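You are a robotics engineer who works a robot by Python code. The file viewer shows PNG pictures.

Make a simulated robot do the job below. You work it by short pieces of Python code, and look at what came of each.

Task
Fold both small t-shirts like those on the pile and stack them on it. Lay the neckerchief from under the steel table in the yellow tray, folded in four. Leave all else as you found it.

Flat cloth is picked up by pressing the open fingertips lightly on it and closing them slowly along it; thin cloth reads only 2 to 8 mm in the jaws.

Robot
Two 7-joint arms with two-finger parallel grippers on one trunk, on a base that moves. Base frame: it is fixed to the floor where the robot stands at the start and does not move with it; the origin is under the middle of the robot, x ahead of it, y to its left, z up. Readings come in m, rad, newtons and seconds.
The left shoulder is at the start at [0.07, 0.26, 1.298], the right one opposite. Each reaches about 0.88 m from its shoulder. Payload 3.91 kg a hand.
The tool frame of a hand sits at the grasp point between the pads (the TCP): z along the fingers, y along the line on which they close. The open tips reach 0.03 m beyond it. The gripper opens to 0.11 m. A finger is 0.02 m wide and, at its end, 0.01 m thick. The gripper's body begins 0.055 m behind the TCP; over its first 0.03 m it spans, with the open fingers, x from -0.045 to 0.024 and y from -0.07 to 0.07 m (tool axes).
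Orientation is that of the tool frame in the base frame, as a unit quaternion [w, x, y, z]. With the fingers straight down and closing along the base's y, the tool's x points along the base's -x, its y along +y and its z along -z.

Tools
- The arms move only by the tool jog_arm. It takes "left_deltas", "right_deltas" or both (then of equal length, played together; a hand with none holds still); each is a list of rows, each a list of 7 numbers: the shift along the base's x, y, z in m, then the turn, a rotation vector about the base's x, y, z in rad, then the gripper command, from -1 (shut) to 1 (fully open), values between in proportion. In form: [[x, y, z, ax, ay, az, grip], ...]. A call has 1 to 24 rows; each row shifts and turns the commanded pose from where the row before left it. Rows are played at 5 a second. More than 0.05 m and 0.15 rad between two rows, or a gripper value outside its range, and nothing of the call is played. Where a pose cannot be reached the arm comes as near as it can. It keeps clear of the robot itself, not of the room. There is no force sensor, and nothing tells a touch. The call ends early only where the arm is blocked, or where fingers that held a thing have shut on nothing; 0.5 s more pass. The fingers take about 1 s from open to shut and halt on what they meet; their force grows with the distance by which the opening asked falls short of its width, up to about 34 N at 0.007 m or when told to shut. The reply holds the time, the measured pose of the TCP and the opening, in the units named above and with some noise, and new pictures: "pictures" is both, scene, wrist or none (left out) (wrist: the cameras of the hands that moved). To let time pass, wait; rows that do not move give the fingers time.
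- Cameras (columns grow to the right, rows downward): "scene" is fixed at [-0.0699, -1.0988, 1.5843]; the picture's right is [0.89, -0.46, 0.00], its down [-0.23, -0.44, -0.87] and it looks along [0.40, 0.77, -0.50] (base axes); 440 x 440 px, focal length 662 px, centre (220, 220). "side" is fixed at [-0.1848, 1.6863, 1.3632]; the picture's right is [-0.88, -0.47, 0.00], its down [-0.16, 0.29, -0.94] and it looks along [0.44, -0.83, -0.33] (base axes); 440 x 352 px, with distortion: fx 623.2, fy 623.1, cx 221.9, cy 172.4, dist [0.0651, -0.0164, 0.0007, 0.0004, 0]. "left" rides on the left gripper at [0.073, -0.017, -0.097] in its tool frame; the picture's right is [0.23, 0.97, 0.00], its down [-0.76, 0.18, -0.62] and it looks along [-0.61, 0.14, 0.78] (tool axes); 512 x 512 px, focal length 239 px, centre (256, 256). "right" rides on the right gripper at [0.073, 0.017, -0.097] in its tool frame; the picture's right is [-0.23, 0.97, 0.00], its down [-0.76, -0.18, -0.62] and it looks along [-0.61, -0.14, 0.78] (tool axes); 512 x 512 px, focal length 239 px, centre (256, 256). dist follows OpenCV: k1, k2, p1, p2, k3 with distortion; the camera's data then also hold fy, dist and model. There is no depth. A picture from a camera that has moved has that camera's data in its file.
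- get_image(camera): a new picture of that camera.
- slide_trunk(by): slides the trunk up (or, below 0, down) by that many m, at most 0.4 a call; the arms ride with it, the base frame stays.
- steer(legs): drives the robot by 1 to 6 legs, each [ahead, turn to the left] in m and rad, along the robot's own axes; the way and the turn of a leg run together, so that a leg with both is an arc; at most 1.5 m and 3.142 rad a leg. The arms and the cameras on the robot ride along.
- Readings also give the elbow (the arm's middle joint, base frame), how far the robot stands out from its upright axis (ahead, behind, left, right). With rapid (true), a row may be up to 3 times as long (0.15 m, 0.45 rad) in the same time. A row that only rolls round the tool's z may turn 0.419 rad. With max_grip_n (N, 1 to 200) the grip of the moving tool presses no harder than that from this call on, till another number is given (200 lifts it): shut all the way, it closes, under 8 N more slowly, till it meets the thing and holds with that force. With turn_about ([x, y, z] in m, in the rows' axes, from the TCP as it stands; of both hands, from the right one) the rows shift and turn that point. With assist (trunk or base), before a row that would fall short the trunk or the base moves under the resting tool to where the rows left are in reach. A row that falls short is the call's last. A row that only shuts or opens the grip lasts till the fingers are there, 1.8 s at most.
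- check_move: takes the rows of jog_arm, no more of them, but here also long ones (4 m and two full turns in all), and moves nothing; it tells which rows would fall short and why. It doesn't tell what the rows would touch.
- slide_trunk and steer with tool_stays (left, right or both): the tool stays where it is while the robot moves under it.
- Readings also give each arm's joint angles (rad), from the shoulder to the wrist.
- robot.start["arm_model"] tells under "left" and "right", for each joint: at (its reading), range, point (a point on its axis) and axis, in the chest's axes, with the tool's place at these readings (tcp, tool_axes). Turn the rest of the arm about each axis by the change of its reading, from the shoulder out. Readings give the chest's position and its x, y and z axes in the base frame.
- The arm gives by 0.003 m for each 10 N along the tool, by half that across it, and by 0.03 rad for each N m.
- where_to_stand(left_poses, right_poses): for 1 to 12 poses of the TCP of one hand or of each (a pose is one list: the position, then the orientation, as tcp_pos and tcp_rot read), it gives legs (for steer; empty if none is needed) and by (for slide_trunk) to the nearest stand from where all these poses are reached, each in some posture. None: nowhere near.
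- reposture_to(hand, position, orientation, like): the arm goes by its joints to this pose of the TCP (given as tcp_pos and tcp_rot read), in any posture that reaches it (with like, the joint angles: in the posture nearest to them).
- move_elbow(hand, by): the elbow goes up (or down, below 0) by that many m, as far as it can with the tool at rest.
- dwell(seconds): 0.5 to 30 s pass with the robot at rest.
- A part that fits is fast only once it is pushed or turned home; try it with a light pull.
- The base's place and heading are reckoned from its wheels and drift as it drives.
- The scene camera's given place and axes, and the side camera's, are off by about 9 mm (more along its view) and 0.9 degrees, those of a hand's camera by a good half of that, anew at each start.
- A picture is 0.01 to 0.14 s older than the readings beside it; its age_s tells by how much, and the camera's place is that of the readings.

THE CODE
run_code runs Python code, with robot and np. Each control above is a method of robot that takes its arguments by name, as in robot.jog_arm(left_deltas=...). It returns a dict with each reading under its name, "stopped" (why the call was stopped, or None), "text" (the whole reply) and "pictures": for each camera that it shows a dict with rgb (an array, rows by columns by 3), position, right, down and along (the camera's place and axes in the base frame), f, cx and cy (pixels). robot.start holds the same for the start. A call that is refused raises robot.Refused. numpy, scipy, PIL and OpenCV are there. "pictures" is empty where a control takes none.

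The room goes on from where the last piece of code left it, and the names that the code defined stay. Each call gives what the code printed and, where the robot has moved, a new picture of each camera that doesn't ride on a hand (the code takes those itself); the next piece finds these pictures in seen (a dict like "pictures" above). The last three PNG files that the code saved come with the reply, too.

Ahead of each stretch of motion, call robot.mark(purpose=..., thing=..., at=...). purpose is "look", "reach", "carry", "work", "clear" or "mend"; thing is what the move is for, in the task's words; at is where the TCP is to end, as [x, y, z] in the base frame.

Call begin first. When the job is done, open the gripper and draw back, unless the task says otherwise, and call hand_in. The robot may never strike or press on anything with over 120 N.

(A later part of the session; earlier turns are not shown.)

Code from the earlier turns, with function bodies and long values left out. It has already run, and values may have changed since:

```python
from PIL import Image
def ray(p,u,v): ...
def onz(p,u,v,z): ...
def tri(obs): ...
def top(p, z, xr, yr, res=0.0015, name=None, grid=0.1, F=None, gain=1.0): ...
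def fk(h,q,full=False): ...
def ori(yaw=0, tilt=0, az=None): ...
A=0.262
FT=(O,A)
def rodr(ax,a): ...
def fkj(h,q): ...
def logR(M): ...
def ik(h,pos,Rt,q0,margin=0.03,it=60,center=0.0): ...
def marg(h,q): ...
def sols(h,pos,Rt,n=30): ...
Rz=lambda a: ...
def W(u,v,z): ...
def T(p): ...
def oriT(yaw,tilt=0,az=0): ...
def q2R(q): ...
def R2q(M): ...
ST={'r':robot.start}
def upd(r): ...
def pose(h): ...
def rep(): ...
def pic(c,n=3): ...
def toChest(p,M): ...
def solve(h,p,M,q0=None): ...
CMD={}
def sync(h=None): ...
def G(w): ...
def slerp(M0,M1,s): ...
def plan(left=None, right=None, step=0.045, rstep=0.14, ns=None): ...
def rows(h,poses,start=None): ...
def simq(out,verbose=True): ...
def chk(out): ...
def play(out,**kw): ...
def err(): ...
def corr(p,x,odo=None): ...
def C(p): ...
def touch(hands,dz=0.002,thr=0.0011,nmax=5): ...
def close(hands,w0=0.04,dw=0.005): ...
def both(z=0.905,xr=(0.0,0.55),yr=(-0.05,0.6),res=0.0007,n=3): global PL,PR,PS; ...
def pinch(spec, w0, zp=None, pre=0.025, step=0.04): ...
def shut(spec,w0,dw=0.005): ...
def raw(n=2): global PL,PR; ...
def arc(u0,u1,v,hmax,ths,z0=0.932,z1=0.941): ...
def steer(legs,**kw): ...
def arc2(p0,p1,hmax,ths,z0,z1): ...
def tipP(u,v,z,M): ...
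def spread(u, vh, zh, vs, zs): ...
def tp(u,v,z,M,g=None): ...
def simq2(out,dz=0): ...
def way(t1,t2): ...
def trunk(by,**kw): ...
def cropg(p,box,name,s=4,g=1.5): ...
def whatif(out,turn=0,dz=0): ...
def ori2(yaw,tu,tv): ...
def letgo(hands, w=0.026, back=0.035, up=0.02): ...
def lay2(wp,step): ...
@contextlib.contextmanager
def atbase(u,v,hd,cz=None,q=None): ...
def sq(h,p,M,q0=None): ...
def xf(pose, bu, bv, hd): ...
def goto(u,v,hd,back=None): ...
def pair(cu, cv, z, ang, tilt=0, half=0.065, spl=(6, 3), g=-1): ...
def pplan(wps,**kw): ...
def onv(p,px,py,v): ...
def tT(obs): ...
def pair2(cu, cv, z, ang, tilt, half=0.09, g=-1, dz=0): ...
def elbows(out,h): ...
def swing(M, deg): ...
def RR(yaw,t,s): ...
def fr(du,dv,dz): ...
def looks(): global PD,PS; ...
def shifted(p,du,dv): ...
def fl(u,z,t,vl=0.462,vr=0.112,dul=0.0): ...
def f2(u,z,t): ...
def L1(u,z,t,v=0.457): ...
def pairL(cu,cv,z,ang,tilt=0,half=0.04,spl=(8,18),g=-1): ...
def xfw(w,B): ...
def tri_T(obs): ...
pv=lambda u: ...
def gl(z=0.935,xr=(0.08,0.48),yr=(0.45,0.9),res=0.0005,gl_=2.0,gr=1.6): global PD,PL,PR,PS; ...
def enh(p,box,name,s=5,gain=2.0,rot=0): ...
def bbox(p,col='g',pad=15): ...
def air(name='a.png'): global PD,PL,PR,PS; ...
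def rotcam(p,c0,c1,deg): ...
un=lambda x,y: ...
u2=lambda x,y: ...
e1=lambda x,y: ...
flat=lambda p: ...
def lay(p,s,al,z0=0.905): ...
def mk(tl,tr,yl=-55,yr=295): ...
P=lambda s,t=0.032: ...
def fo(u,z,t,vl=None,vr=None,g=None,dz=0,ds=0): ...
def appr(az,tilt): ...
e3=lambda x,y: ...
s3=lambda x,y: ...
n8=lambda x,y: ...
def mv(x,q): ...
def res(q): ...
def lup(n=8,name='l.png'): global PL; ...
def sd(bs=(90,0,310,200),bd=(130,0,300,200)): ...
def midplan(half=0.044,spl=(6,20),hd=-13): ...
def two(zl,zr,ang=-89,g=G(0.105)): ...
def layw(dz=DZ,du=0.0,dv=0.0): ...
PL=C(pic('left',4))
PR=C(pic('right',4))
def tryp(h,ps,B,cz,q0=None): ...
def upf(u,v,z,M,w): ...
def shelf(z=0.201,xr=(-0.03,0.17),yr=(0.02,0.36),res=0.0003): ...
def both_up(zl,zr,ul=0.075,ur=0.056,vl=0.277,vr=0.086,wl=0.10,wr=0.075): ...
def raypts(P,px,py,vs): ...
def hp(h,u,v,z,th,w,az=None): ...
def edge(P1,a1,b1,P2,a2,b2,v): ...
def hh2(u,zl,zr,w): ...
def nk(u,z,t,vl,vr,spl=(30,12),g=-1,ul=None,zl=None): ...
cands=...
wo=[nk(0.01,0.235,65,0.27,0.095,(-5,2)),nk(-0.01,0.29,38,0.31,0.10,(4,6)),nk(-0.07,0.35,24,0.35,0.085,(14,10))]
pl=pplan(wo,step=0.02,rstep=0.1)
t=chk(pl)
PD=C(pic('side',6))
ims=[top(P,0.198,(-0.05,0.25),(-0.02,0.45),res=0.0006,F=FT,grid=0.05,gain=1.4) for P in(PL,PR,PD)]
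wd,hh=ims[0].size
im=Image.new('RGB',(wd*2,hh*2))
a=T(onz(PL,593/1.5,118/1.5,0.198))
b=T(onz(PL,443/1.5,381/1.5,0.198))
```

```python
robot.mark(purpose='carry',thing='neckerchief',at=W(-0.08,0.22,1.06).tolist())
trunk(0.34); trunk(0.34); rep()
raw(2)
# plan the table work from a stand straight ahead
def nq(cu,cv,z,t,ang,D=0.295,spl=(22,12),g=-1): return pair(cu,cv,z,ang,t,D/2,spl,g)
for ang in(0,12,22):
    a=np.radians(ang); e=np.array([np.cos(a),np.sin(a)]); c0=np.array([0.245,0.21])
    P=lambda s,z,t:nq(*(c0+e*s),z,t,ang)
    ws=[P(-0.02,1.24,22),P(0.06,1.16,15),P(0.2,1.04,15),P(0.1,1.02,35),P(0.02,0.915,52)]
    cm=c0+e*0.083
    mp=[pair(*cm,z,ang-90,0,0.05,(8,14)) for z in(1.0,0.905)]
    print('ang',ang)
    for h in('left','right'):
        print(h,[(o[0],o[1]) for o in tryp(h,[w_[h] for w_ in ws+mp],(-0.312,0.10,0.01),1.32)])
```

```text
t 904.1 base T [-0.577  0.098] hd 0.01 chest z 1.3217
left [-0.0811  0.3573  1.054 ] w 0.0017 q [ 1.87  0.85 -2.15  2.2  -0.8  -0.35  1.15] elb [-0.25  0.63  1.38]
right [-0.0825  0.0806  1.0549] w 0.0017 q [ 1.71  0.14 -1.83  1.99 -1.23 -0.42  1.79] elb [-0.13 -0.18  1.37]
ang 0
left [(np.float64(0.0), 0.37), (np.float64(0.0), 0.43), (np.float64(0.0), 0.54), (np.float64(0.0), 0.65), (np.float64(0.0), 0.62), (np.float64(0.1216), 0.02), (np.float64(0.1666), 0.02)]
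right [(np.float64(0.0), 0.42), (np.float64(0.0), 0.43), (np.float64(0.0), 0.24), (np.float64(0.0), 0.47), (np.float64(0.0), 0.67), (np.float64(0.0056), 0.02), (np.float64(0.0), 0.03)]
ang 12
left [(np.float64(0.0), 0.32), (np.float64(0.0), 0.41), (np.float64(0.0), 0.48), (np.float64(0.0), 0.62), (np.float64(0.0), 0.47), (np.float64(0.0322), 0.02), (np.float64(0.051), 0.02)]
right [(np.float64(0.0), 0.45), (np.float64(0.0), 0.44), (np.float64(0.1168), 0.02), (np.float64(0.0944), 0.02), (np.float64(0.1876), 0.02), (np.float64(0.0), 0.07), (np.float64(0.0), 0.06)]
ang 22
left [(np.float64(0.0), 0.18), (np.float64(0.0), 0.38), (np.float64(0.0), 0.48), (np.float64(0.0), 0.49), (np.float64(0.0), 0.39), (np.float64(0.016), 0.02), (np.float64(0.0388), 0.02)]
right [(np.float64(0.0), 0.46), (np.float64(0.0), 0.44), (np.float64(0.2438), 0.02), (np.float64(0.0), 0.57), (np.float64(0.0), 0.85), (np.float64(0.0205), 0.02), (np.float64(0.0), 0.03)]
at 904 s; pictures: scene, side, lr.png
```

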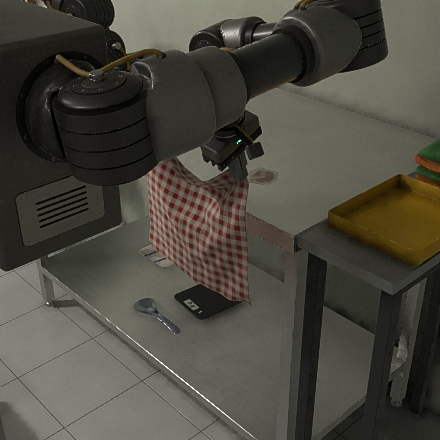

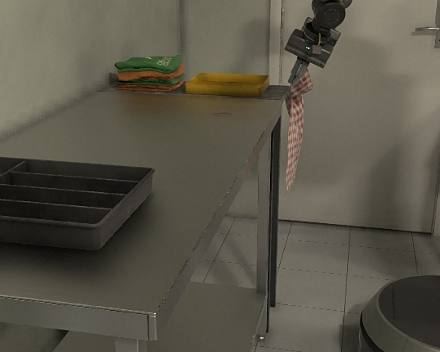

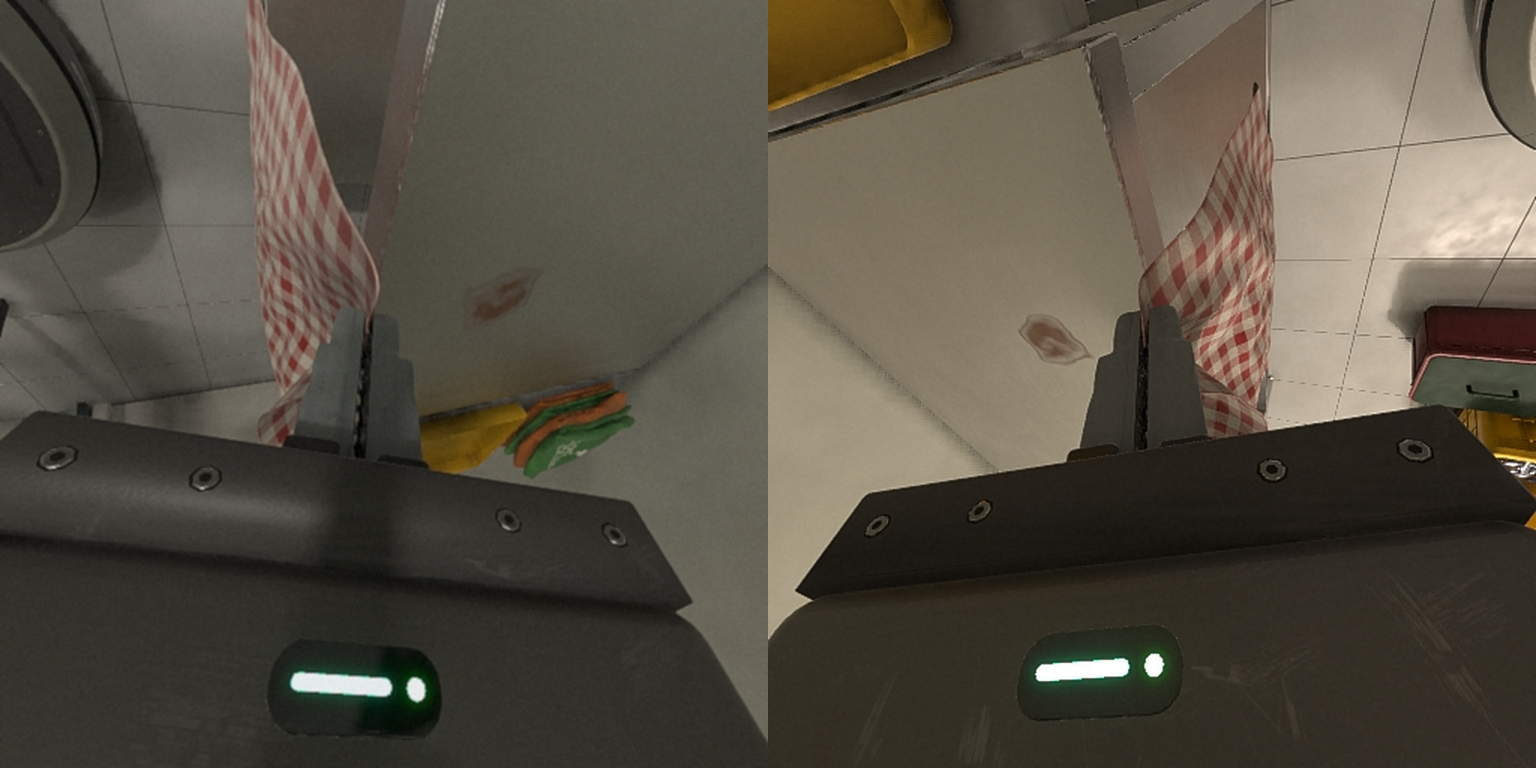

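```python
PS=C(pic('scene',4)); top(PS,0.9,(0.0,0.5),(0.0,0.5),res=0.0008,F=FT,grid=0.05,name='s.png',gain=1.5)
enh(PS,(130,140,280,320),'a.png',5)
NA=9; a=np.radians(NA); e1=np.array([np.cos(a),np.sin(a)]); e2=np.array([-np.sin(a),np.cos(a)]); c0=np.array([0.228,0.195])
def P(s,z,t,spl=(18,10),D=0.295,dt=0,g=-1): return nq(*(c0+e1*s+e2*dt),z,t,NA,D,spl,g)
ws=[P(-0.03,1.24,20),P(-0.02,1.215,18),P(0.06,1.165,15),P(0.185,1.05,15),P(0.13,1.025,25),P(0.08,0.995,33),P(0.02,0.915,42)]
cm=c0+e1*0.083
def TR(u,z,t,g=-1): return pair(u,-0.118,z,0,t,0.05,(11,11),g)
for B in[(-0.305,0.09,-0.03),(-0.305,0.09,-0.08),(-0.305,0.13,-0.1)]:
  print(B)
  mp=[pair(*cm,z,NA-90,0,0.05,(6,17)) for z in(1.0,0.905)]
  tr=[pair(0.27,0.05,1.1,-30,10,0.05,(11,11)),TR(0.31,1.06,25),TR(0.18,0.92,25)]
  for h in('left','right'):
     print(h,[(float(o[0]),o[1]) for o in tryp(h,[w_[h] for w_ in ws+mp+tr],B,1.32)])
```

```text
(-0.305, 0.09, -0.03)
left [(0.0, 0.23), (0.0, 0.26), (0.0, 0.36), (0.0, 0.45), (0.0, 0.51), (0.0, 0.52), (0.0, 0.4), (0.0, 0.13), (0.0004, 0.02), (0.0, 0.45), (0.0, 0.14), (0.0, 0.14)]
right [(0.0, 0.44), (0.0, 0.44), (0.0, 0.43), (0.0, 0.13), (0.0, 0.46), (0.0, 0.5), (0.0, 0.72), (0.0021, 0.02), (0.0, 0.04), (0.3513, 0.02), (0.0521, 0.02), (0.0, 0.12)]
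(-0.305, 0.09, -0.08)
left [(0.0, 0.18), (0.0, 0.22), (0.0, 0.34), (0.0, 0.44), (0.0, 0.5), (0.0, 0.47), (0.0, 0.37), (0.0, 0.24), (0.0, 0.19), (0.0, 0.45), (0.0, 0.21), (0.0, 0.18)]
right [(0.0, 0.45), (0.0, 0.45), (0.0, 0.44), (0.0041, 0.02), (0.0, 0.42), (0.0, 0.5), (0.0, 0.71), (0.0362, 0.02), (0.009, 0.02), (0.076, 0.02), (0.0103, 0.02), (0.0, 0.13)]
(-0.305, 0.13, -0.1)
left [(0.0, 0.15), (0.0, 0.19), (0.0, 0.35), (0.0, 0.45), (0.0, 0.49), (0.0, 0.44), (0.0, 0.34), (0.0, 0.22), (0.0, 0.14), (0.0, 0.45), (0.0, 0.12), (0.0, 0.11)]
right [(0.0, 0.44), (0.0, 0.45), (0.0, 0.44), (0.0001, 0.02), (0.0, 0.47), (0.0, 0.52), (0.0, 0.76), (0.0, 0.1), (0.0, 0.1), (0.0, 0.4), (0.0, 0.47), (0.0, 0.49)]
at 904 s; pictures: s.png, a.png
```

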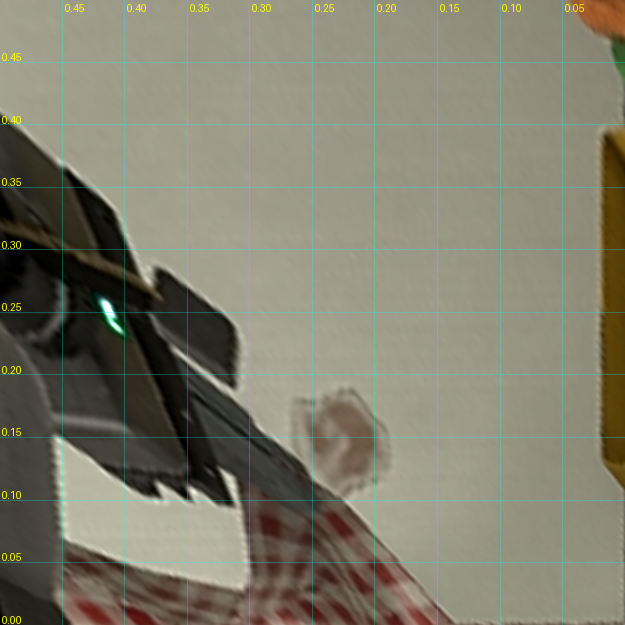

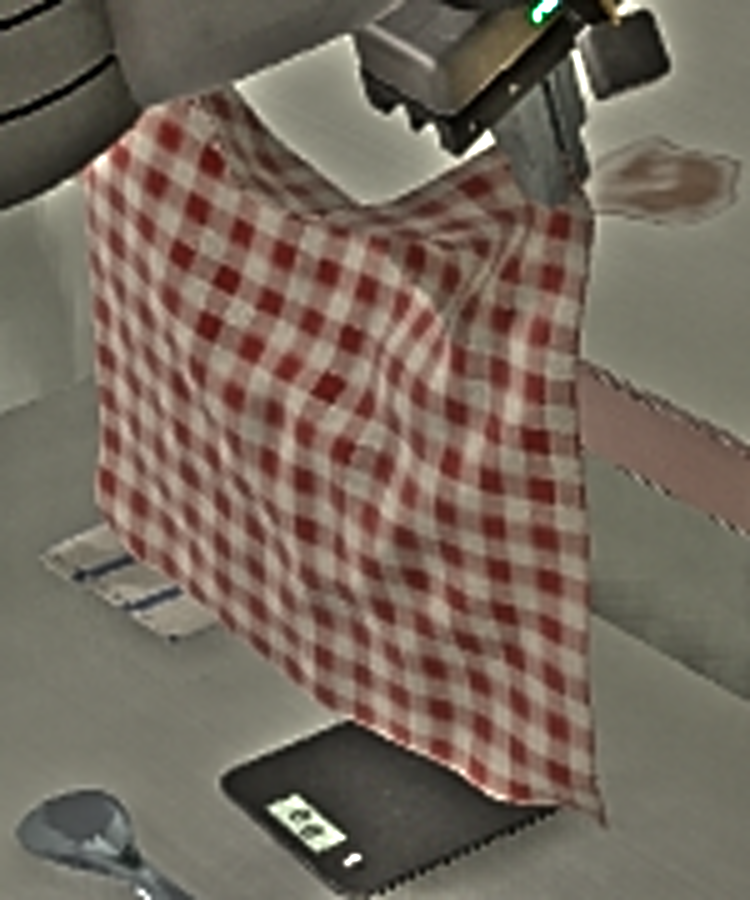

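```python
def setN(ang,c):
    global NA,e1,e2,c0,cm
    NA=ang; a=np.radians(NA); e1=np.array([np.cos(a),np.sin(a)]); e2=np.array([-np.sin(a),np.cos(a)]); c0=np.array(c); cm=c0+e1*0.083
def chkw(ws):
    out={h:[w_[h] for w_ in ws] for h in('left','right')}
    for h in out: out[h]=[(p[0],p[1],-1) for p in out[h]]
    t=robot.check_move(**{h+'_deltas':rows(h,ps) for h,ps in out.items()})['text']; print(t[:700]); return t
def fullseq(spl=(6,17)):
    ws=[P(-0.03,1.24,20),P(0.06,1.165,15),P(0.185,1.05,18),P(0.08,0.995,33),P(0.02,0.915,42),P(-0.01,1.03,30),pair(*cm,1.03,NA-45,5,0.1,(8,12))]
    mp=[pair(*cm,z,NA-90,0,0.05,spl) for z in(1.0,0.905,1.06)]
    tr=[pair(0.28,0.06,1.11,-40,10,0.05,(9,13)),TR(0.31,1.06,25),TR(0.18,0.92,25)]
    return ws+mp+tr
for ang,c,B in[(9,(0.215,0.19),(-0.305,0.093,-0.04)),(14,(0.218,0.20),(-0.305,0.093,-0.03)),(18,(0.22,0.205),(-0.305,0.095,-0.02)),(9,(0.215,0.19),(-0.305,0.14,-0.1))]:
    setN(ang,c); print('---',ang,c,B); chkw(xfw(fullseq(),B))
```

```text
--- 9 (0.215, 0.19) (-0.305, 0.093, -0.04)
every row is in reach
--- 14 (0.218, 0.2) (-0.305, 0.093, -0.03)
every row is in reach
--- 18 (0.22, 0.205) (-0.305, 0.095, -0.02)
every row is in reach
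--- 9 (0.215, 0.19) (-0.305, 0.14, -0.1)
every row is in reach
at 904 s; pictures: scene, side
```

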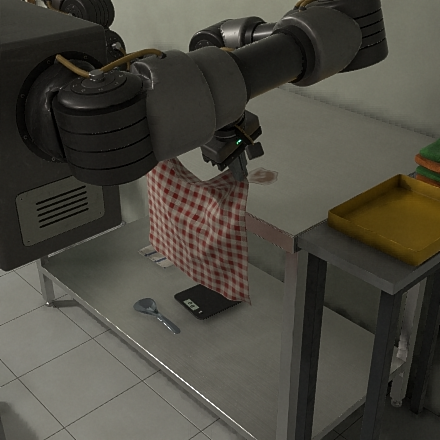

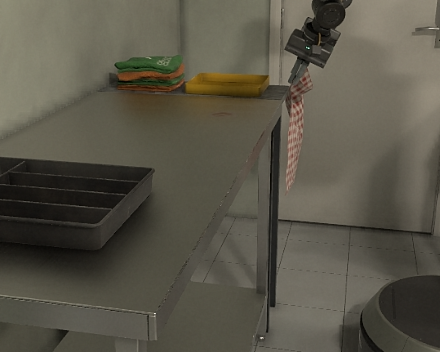

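```python
setN(12,(0.218,0.20)); B=(-0.305,0.095,-0.03)
robot.mark(purpose='carry',thing='neckerchief',at=W(0.18,0.19,1.275).tolist())
pl=pplan(xfw([P(-0.025,1.248,18)],B),step=0.03); t=chk(pl)
if 'every' in t:
    play(pl); err()
    steer([[0.27,-0.04]])
looks()
```

```text
check: every row is in reach
left meas [-0.1297  0.3679  1.2757] d [0.0002 0.0001 0.0006] rot [-0.001  0.002 -0.003] w 0.0017
right meas [-0.0533  0.0682  1.2763] d [0.0006 0.0004 0.0002] rot [ 0.005  0.004 -0.006] w 0.0017
t 909.6 base T [-0.308  0.091] hd -0.037 chest z 1.322
left [0.1504 0.3411 1.2758] w 0.0017 q [ 2.46  0.9  -1.98  2.3  -1.12  0.27  1.66] elb [-0.05  0.62  1.51]
right [0.2125 0.0384 1.2768] w 0.0017 q [ 2.14  0.26 -1.7   1.78 -1.21  0.28  1.36] elb [ 0.06 -0.25  1.52]
at 910 s; pictures: scene, side, s.png, d.png, lr.png
```

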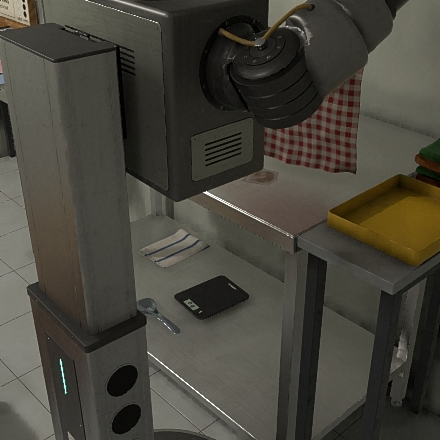

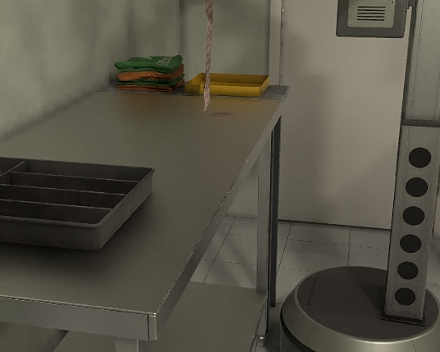

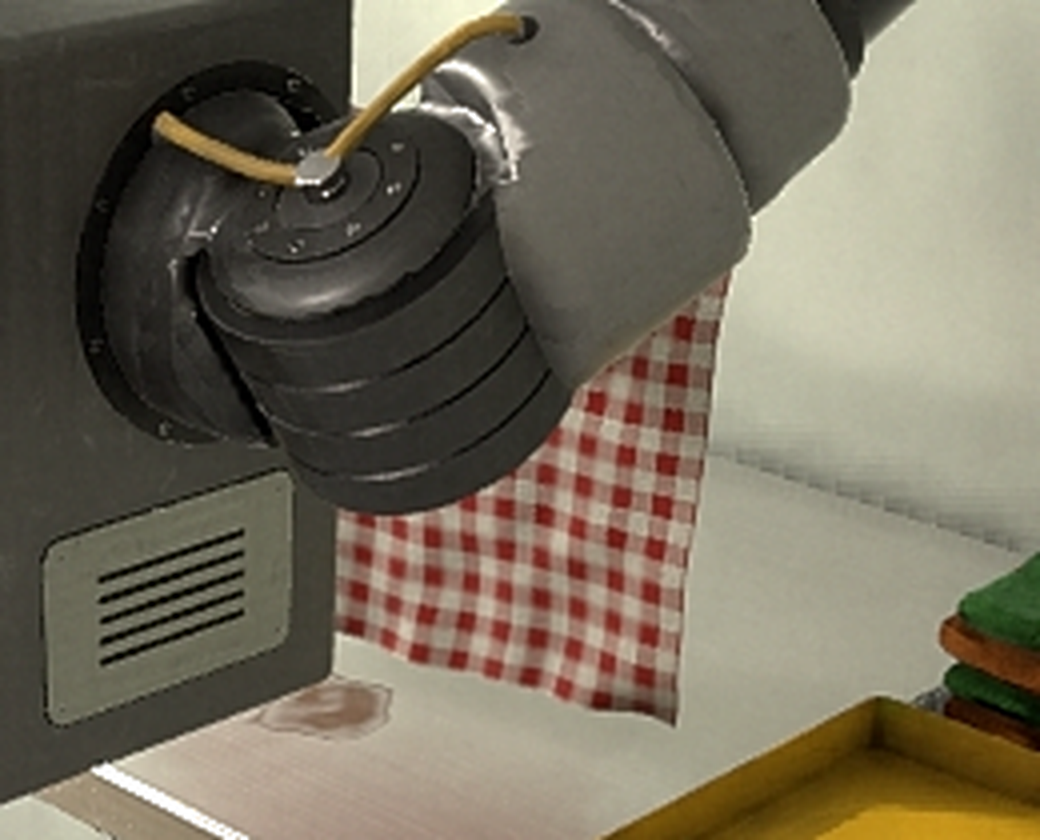

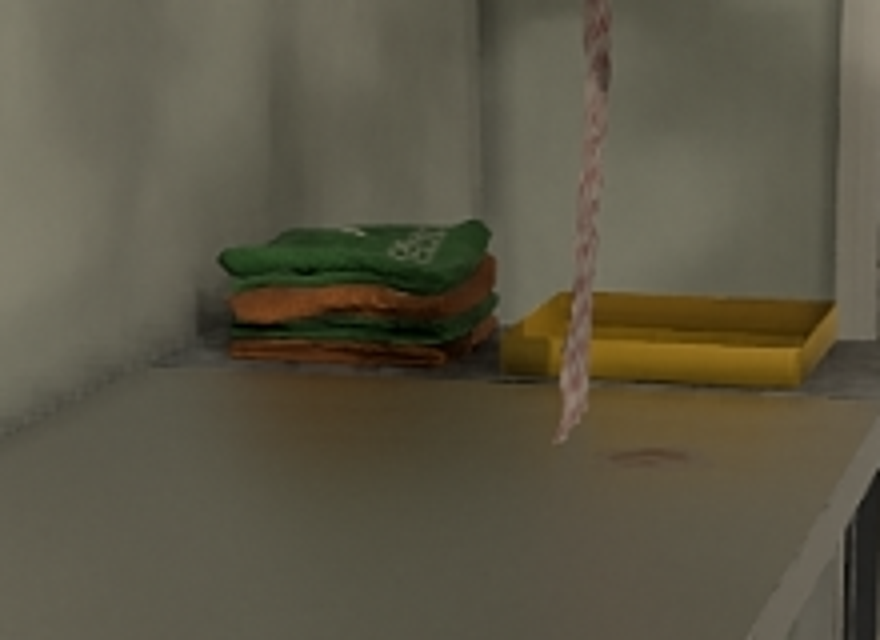

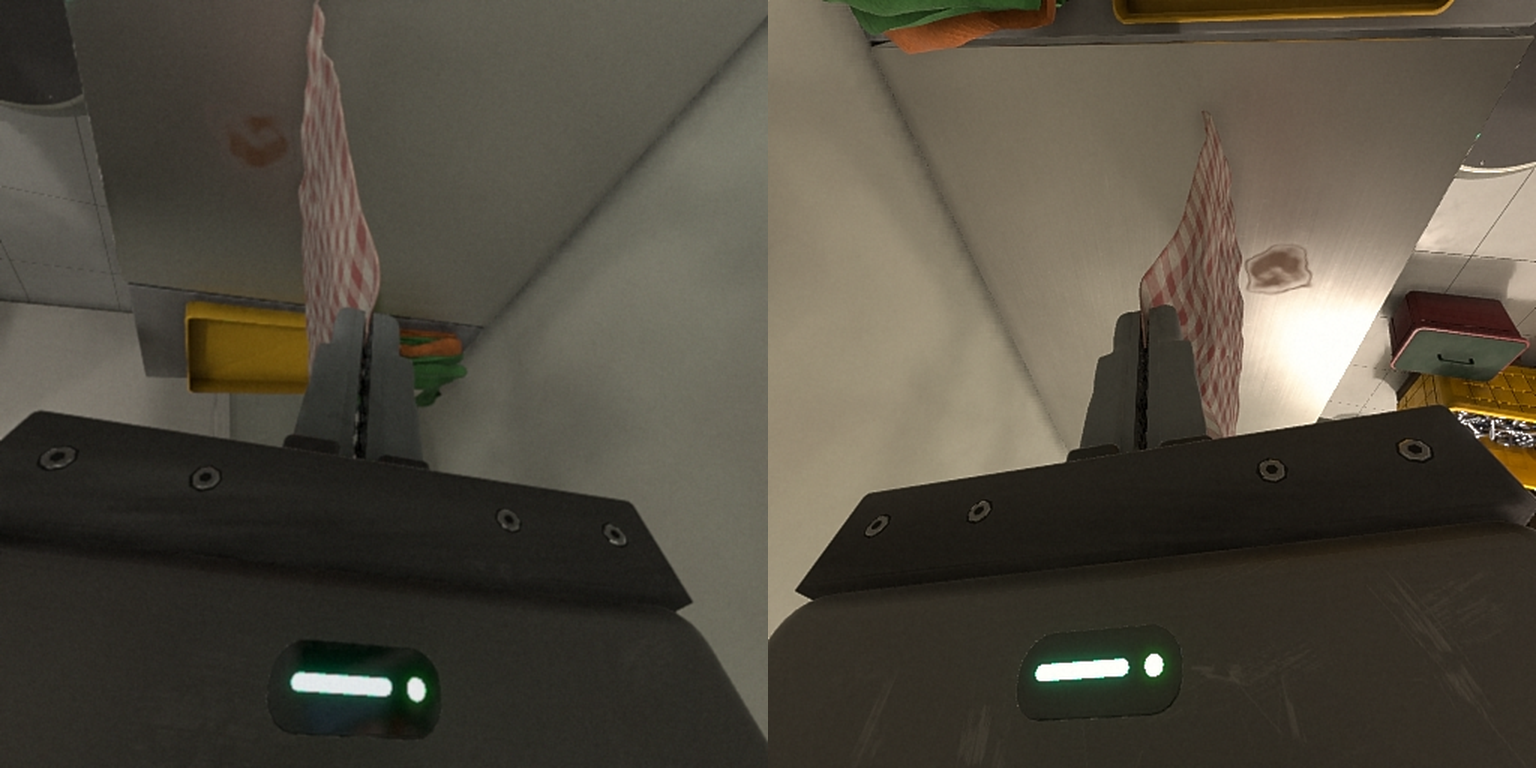

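```python
def N(p): 
    q=np.array(p)[:2]-c0; return np.array([q@e1,q@e2,p[2]]).round(4)
X,e=tT([(PS,180+677/4,725/4),(PR,439/1.5,111/1.5)]); print('R bottom',X,N(X),e)
for px,py in[(560,443)]:
    o,d=ray(PD,60+px/4,py/4); o=T(o); d=T(d+W(0,0,0))
    for t_ in(0.155,0.165):
        k=(t_-(o[:2]-c0)@e2)/(d[:2]@e2); print('L bottom',N(o+k*d))
for px,py in[(340,632),(500,680),(677,725)]:
    o,d=ray(PS,180+px/4,py/4); o=T(o); d=T(d+W(0,0,0)); k=(N(X)[0]-(o[:2]-c0)@e1)/(d[:2]@e1); print('edge',N(o+k*d))
for h in CMD:
    p,M=pose(h); print(h,N(T(p+M[:,2]*0.03)))
```

```text
R bottom [0.255 0.061 0.912] [ 0.0073 -0.1437  0.912 ] [0.0006, 0.0006]
L bottom [7.000e-04 1.550e-01 9.385e-01]
L bottom [2.00e-04 1.65e-01 9.41e-01]
edge [0.0073 0.0801 0.9107]
edge [ 0.0073 -0.0307  0.9091]
edge [ 0.0073 -0.1443  0.9125]
left [-0.0282  0.1427  1.2486]
right [-0.0298 -0.1517  1.2487]
at 910 s; pictures: none, as the robot has not moved
```

```python
looks()
print(PS.get('age_s'),PR.get('age_s'))
```

```text
0.032 0.026
at 912 s; pictures: s.png, d.png, lr.png
```

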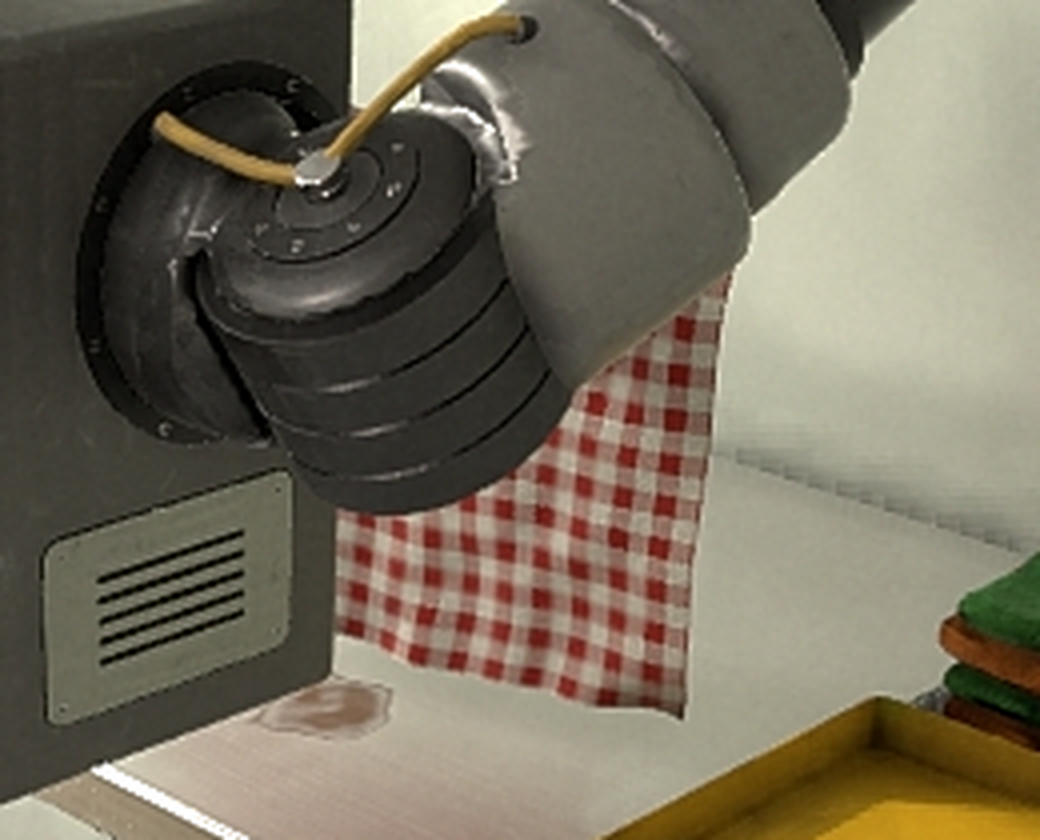

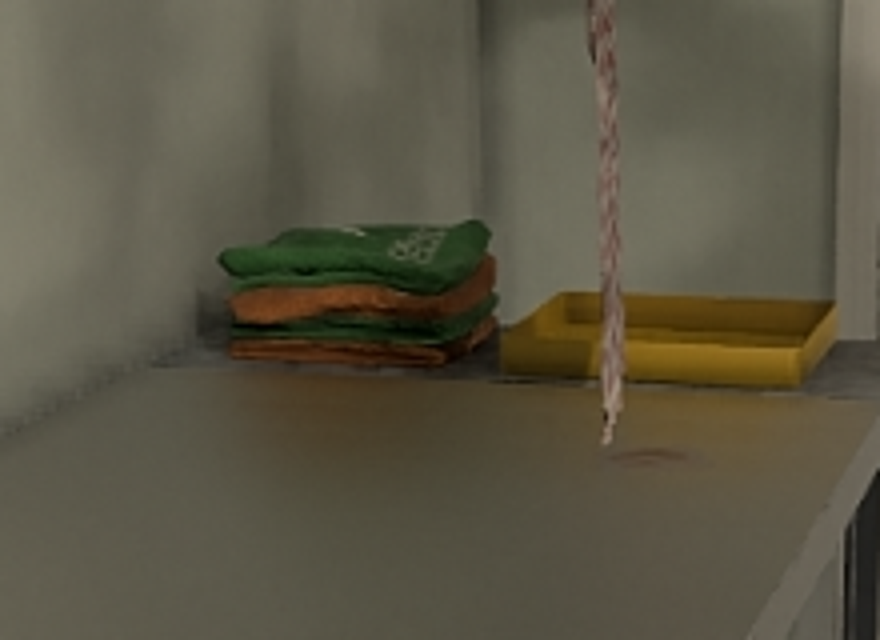

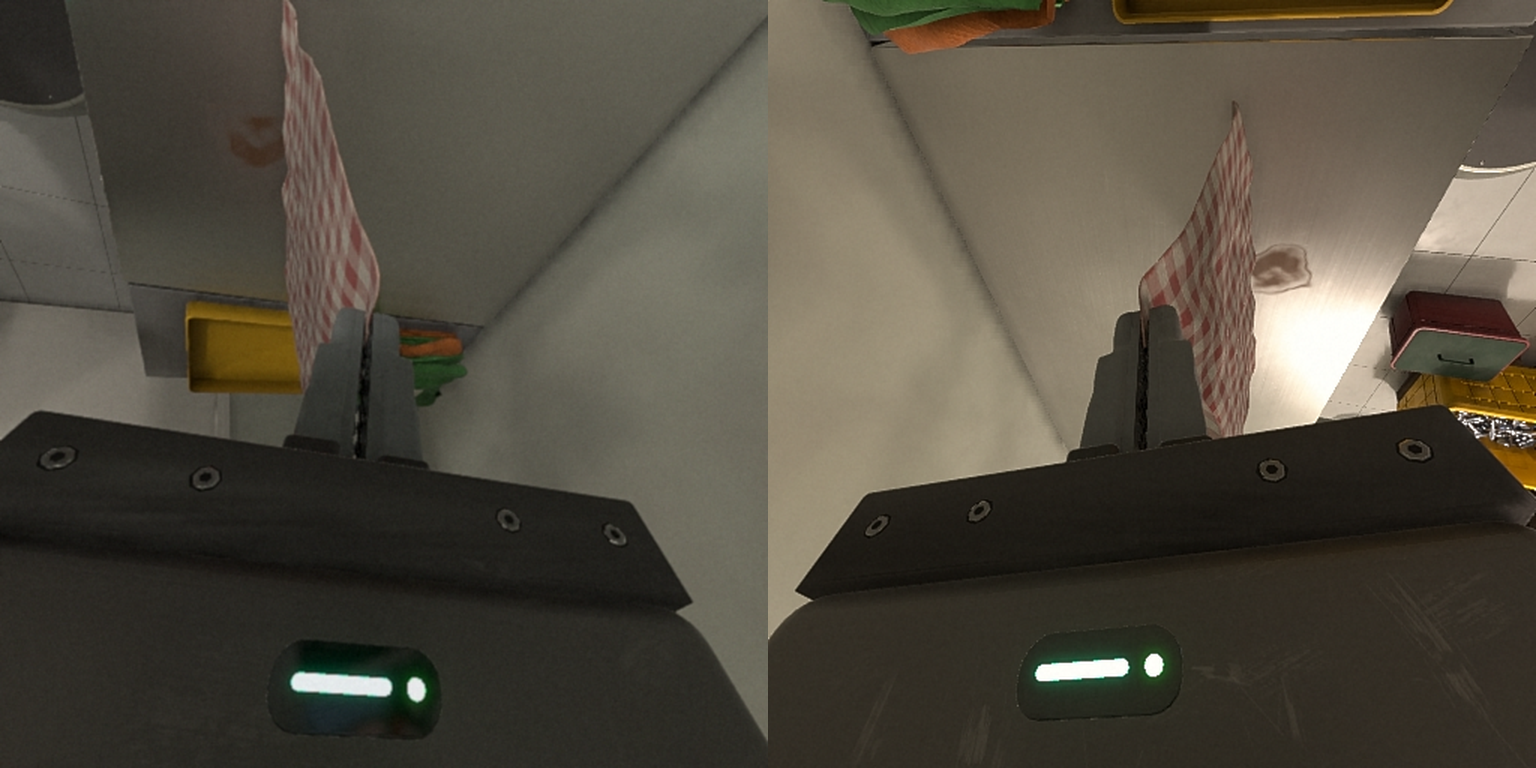

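```python
X,e=tT([(PS,180+683/4,718/4),(PR,466/1.5,101/1.5)]); print('R bottom',X,N(X),e)
o,d=ray(PD,60+607/4,443/4); o=T(o); d=T(d+W(0,0,0))
for t_ in(0.155,0.165):
    k=(t_-(o[:2]-c0)@e2)/(d[:2]@e2); print('L bottom',N(o+k*d))
o,d=ray(PR,466/1.5,101/1.5); o=T(o); d=T(d+W(0,0,0))
for z in(0.92,0.93,0.94,0.95): print(N(o+d*(z-o[2])/d[2]))
```

```text
R bottom [0.229 0.044 0.933] [-0.0217 -0.1549  0.933 ] [0.0043, 0.0043]
L bottom [-0.032   0.155   0.9386]
L bottom [-0.0323  0.165   0.9411]
[-0.0207 -0.1479  0.92  ]
[-0.0221 -0.1501  0.93  ]
[-0.0235 -0.1523  0.94  ]
[-0.0249 -0.1544  0.95  ]
at 912 s; pictures: none, as the robot has not moved
```

```python
robot.mark(purpose='work',thing='neckerchief',at=W(*(c0+e1*0.175),1.08).tolist())
ws=[P(-0.012,1.222,17),P(0.012,1.2,16),P(0.045,1.175,15),P(0.11,1.12,15),P(0.187,1.048,18)]
pl=pplan(ws,step=0.017); t=chk(pl)
if 'every' in t: play(pl); err()
FN=lambda:((W(*c0,0)[0],W(*c0,0)[1]),A+np.radians(NA))
def nview(z=0.902,xr=(-0.08,0.27),yr=(-0.22,0.22),res=0.0006,n=3,side=False):
    global PL,PR,PS,PD
    PL=C(pic('left',n));PR=C(pic('right',n));PS=C(pic('scene',n));PD=C(pic('side',n))
    ims=[top(P_,z,xr,yr,res=res,F=FN(),grid=0.05,gain=1.4) for P_ in(PL,PR,PD,PS)]
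    wd,hh=ims[0].size
    im=Image.new('RGB',(wd*2,hh*2))
    for i,x in enumerate(ims): im.paste(x,((i%2)*wd,(i//2)*hh))
    im.save('q.png')
raw(); nview(); enh(PD,(110,20,270,140),'d.png',6)
```

```text
check: every row is in reach
left meas [0.3614 0.3911 1.0744] d [ 0.0017  0.0007 -0.0007] rot [-0.004  0.004 -0.002] w 0.0017
right meas [0.4241 0.0884 1.0757] d [ 0.0003  0.0008 -0.0004] rot [-0.003  0.002 -0.001] w 0.0017
at 917 s; pictures: scene, side, lr.png, q.png, d.png
```

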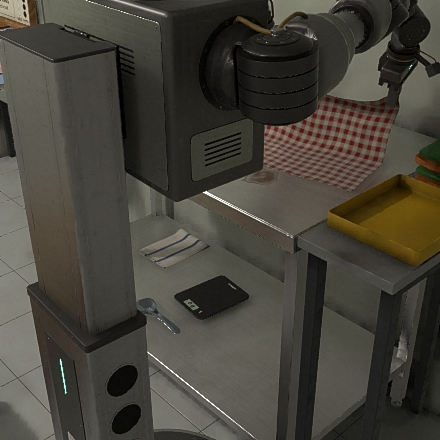

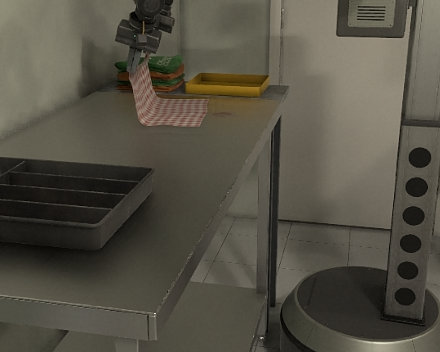

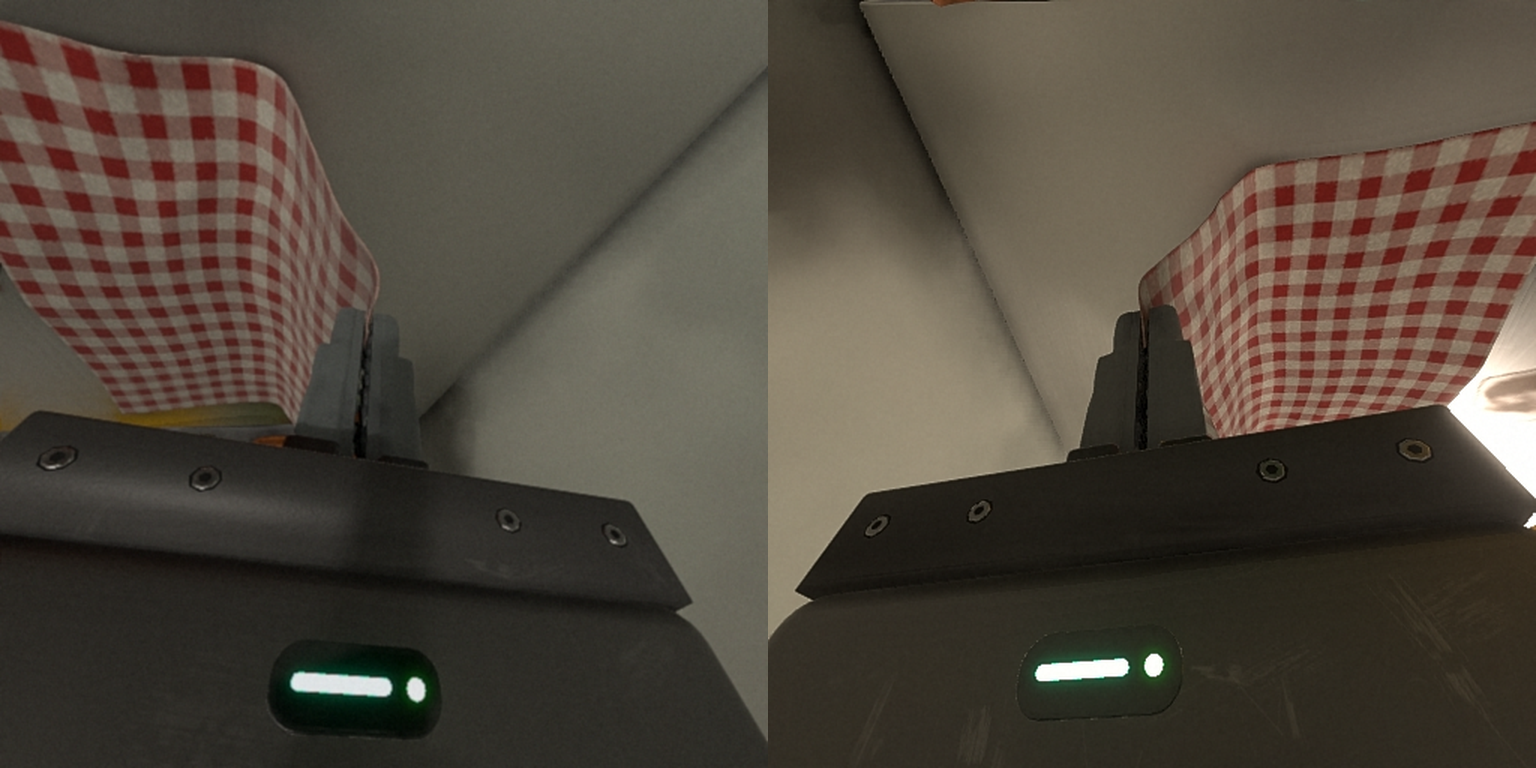

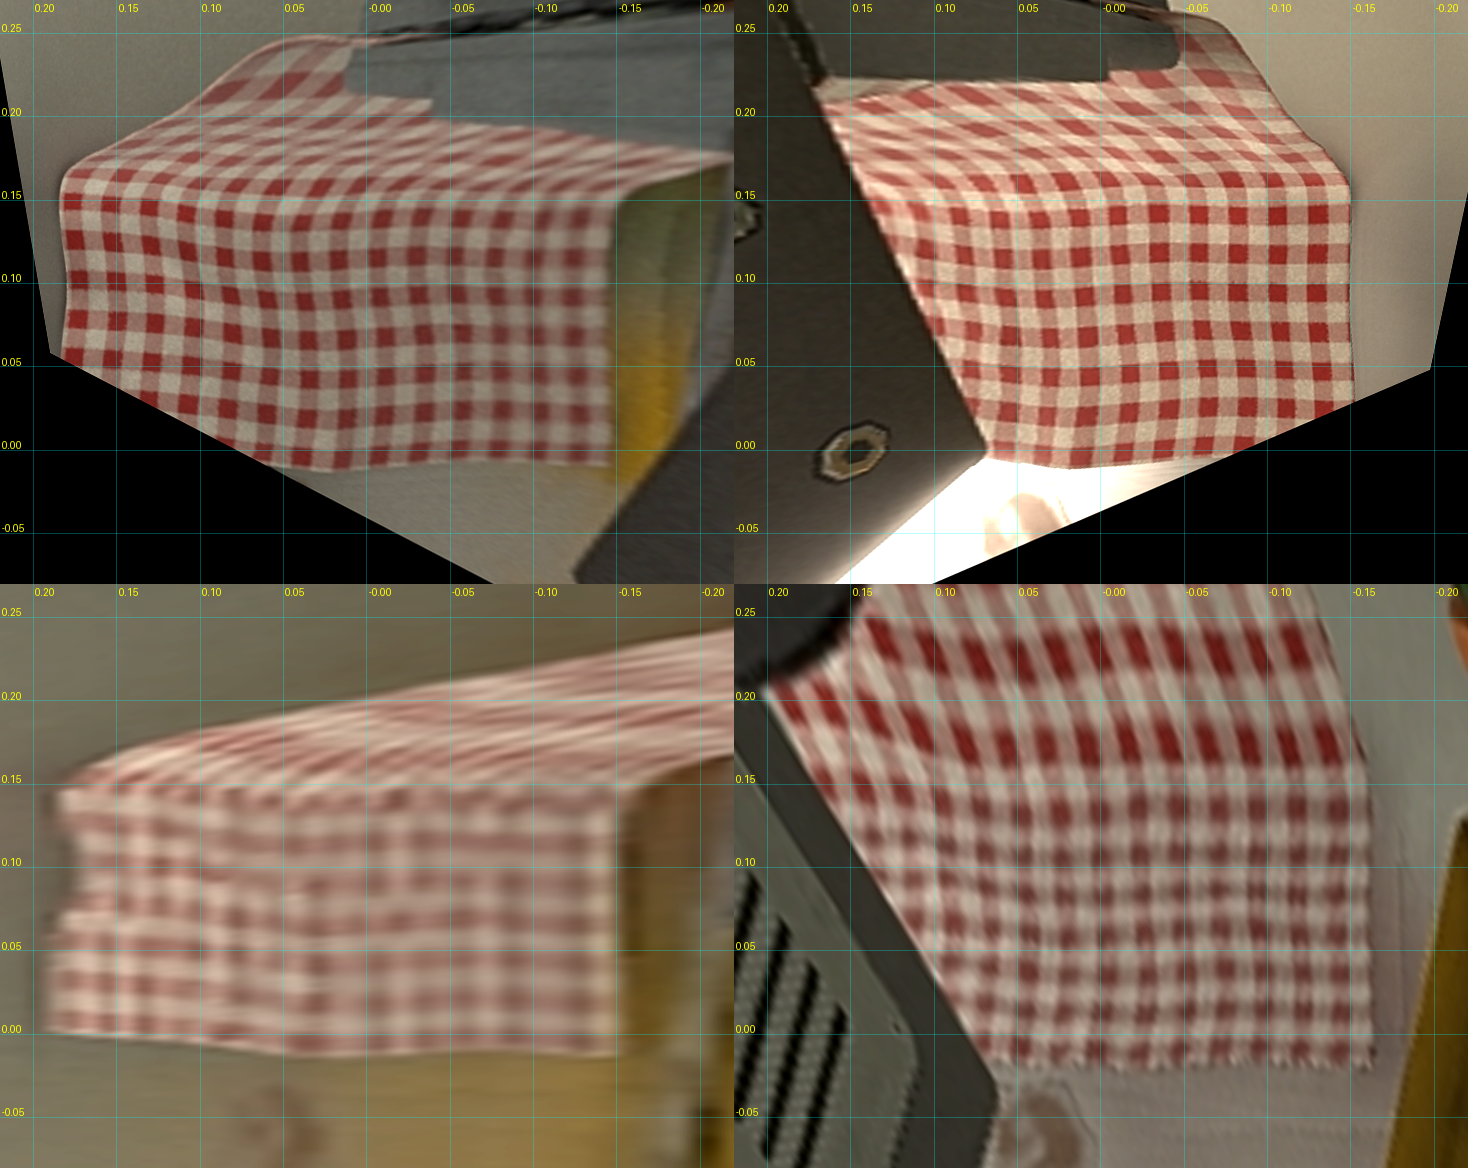

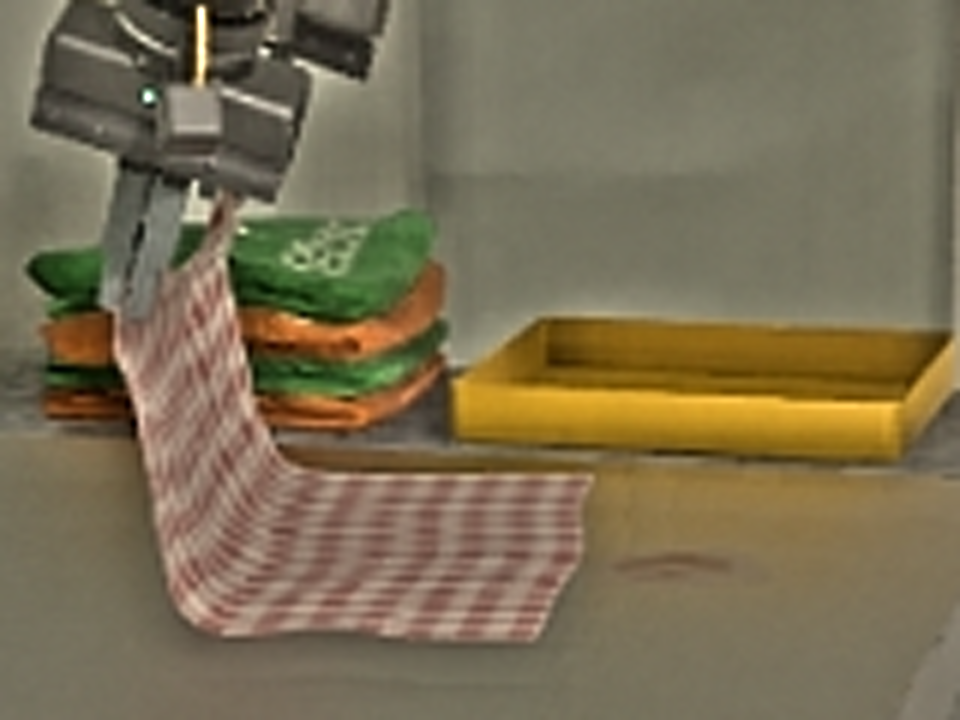

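```python
robot.mark(purpose='work',thing='neckerchief',at=W(*(c0+e2*0.016),0.94).tolist())
def P2(s,z,t,dt=0.016,da=-2.2,spl=(16,10),D=0.296,g=-1): return nq(*(c0+e1*s+e2*dt),z,t,NA+da,D,spl,g)
ws=[P2(0.135,1.032,25,0.008,-0.8,(18,10)),P2(0.085,1.005,32,0.014,-1.6),P2(0.05,0.97,38),P2(0.032,0.942,41)]
pl=pplan(ws,step=0.016); t=chk(pl)
if 'every' in t: play(pl); err()
raw(); nview(); enh(PD,(110,40,270,140),'d.png',6)
```

```text
check: every row is in reach
left meas [0.2022 0.3734 0.9632] d [ 0.0015  0.0003 -0.0006] rot [-0.008  0.001  0.002] w 0.0017
right meas [0.2533 0.0681 0.9639] d [ 0.0003  0.0001 -0.0004] rot [ 0.     0.003 -0.002] w 0.0017
at 921 s; pictures: scene, side, lr.png, q.png, d.png
```

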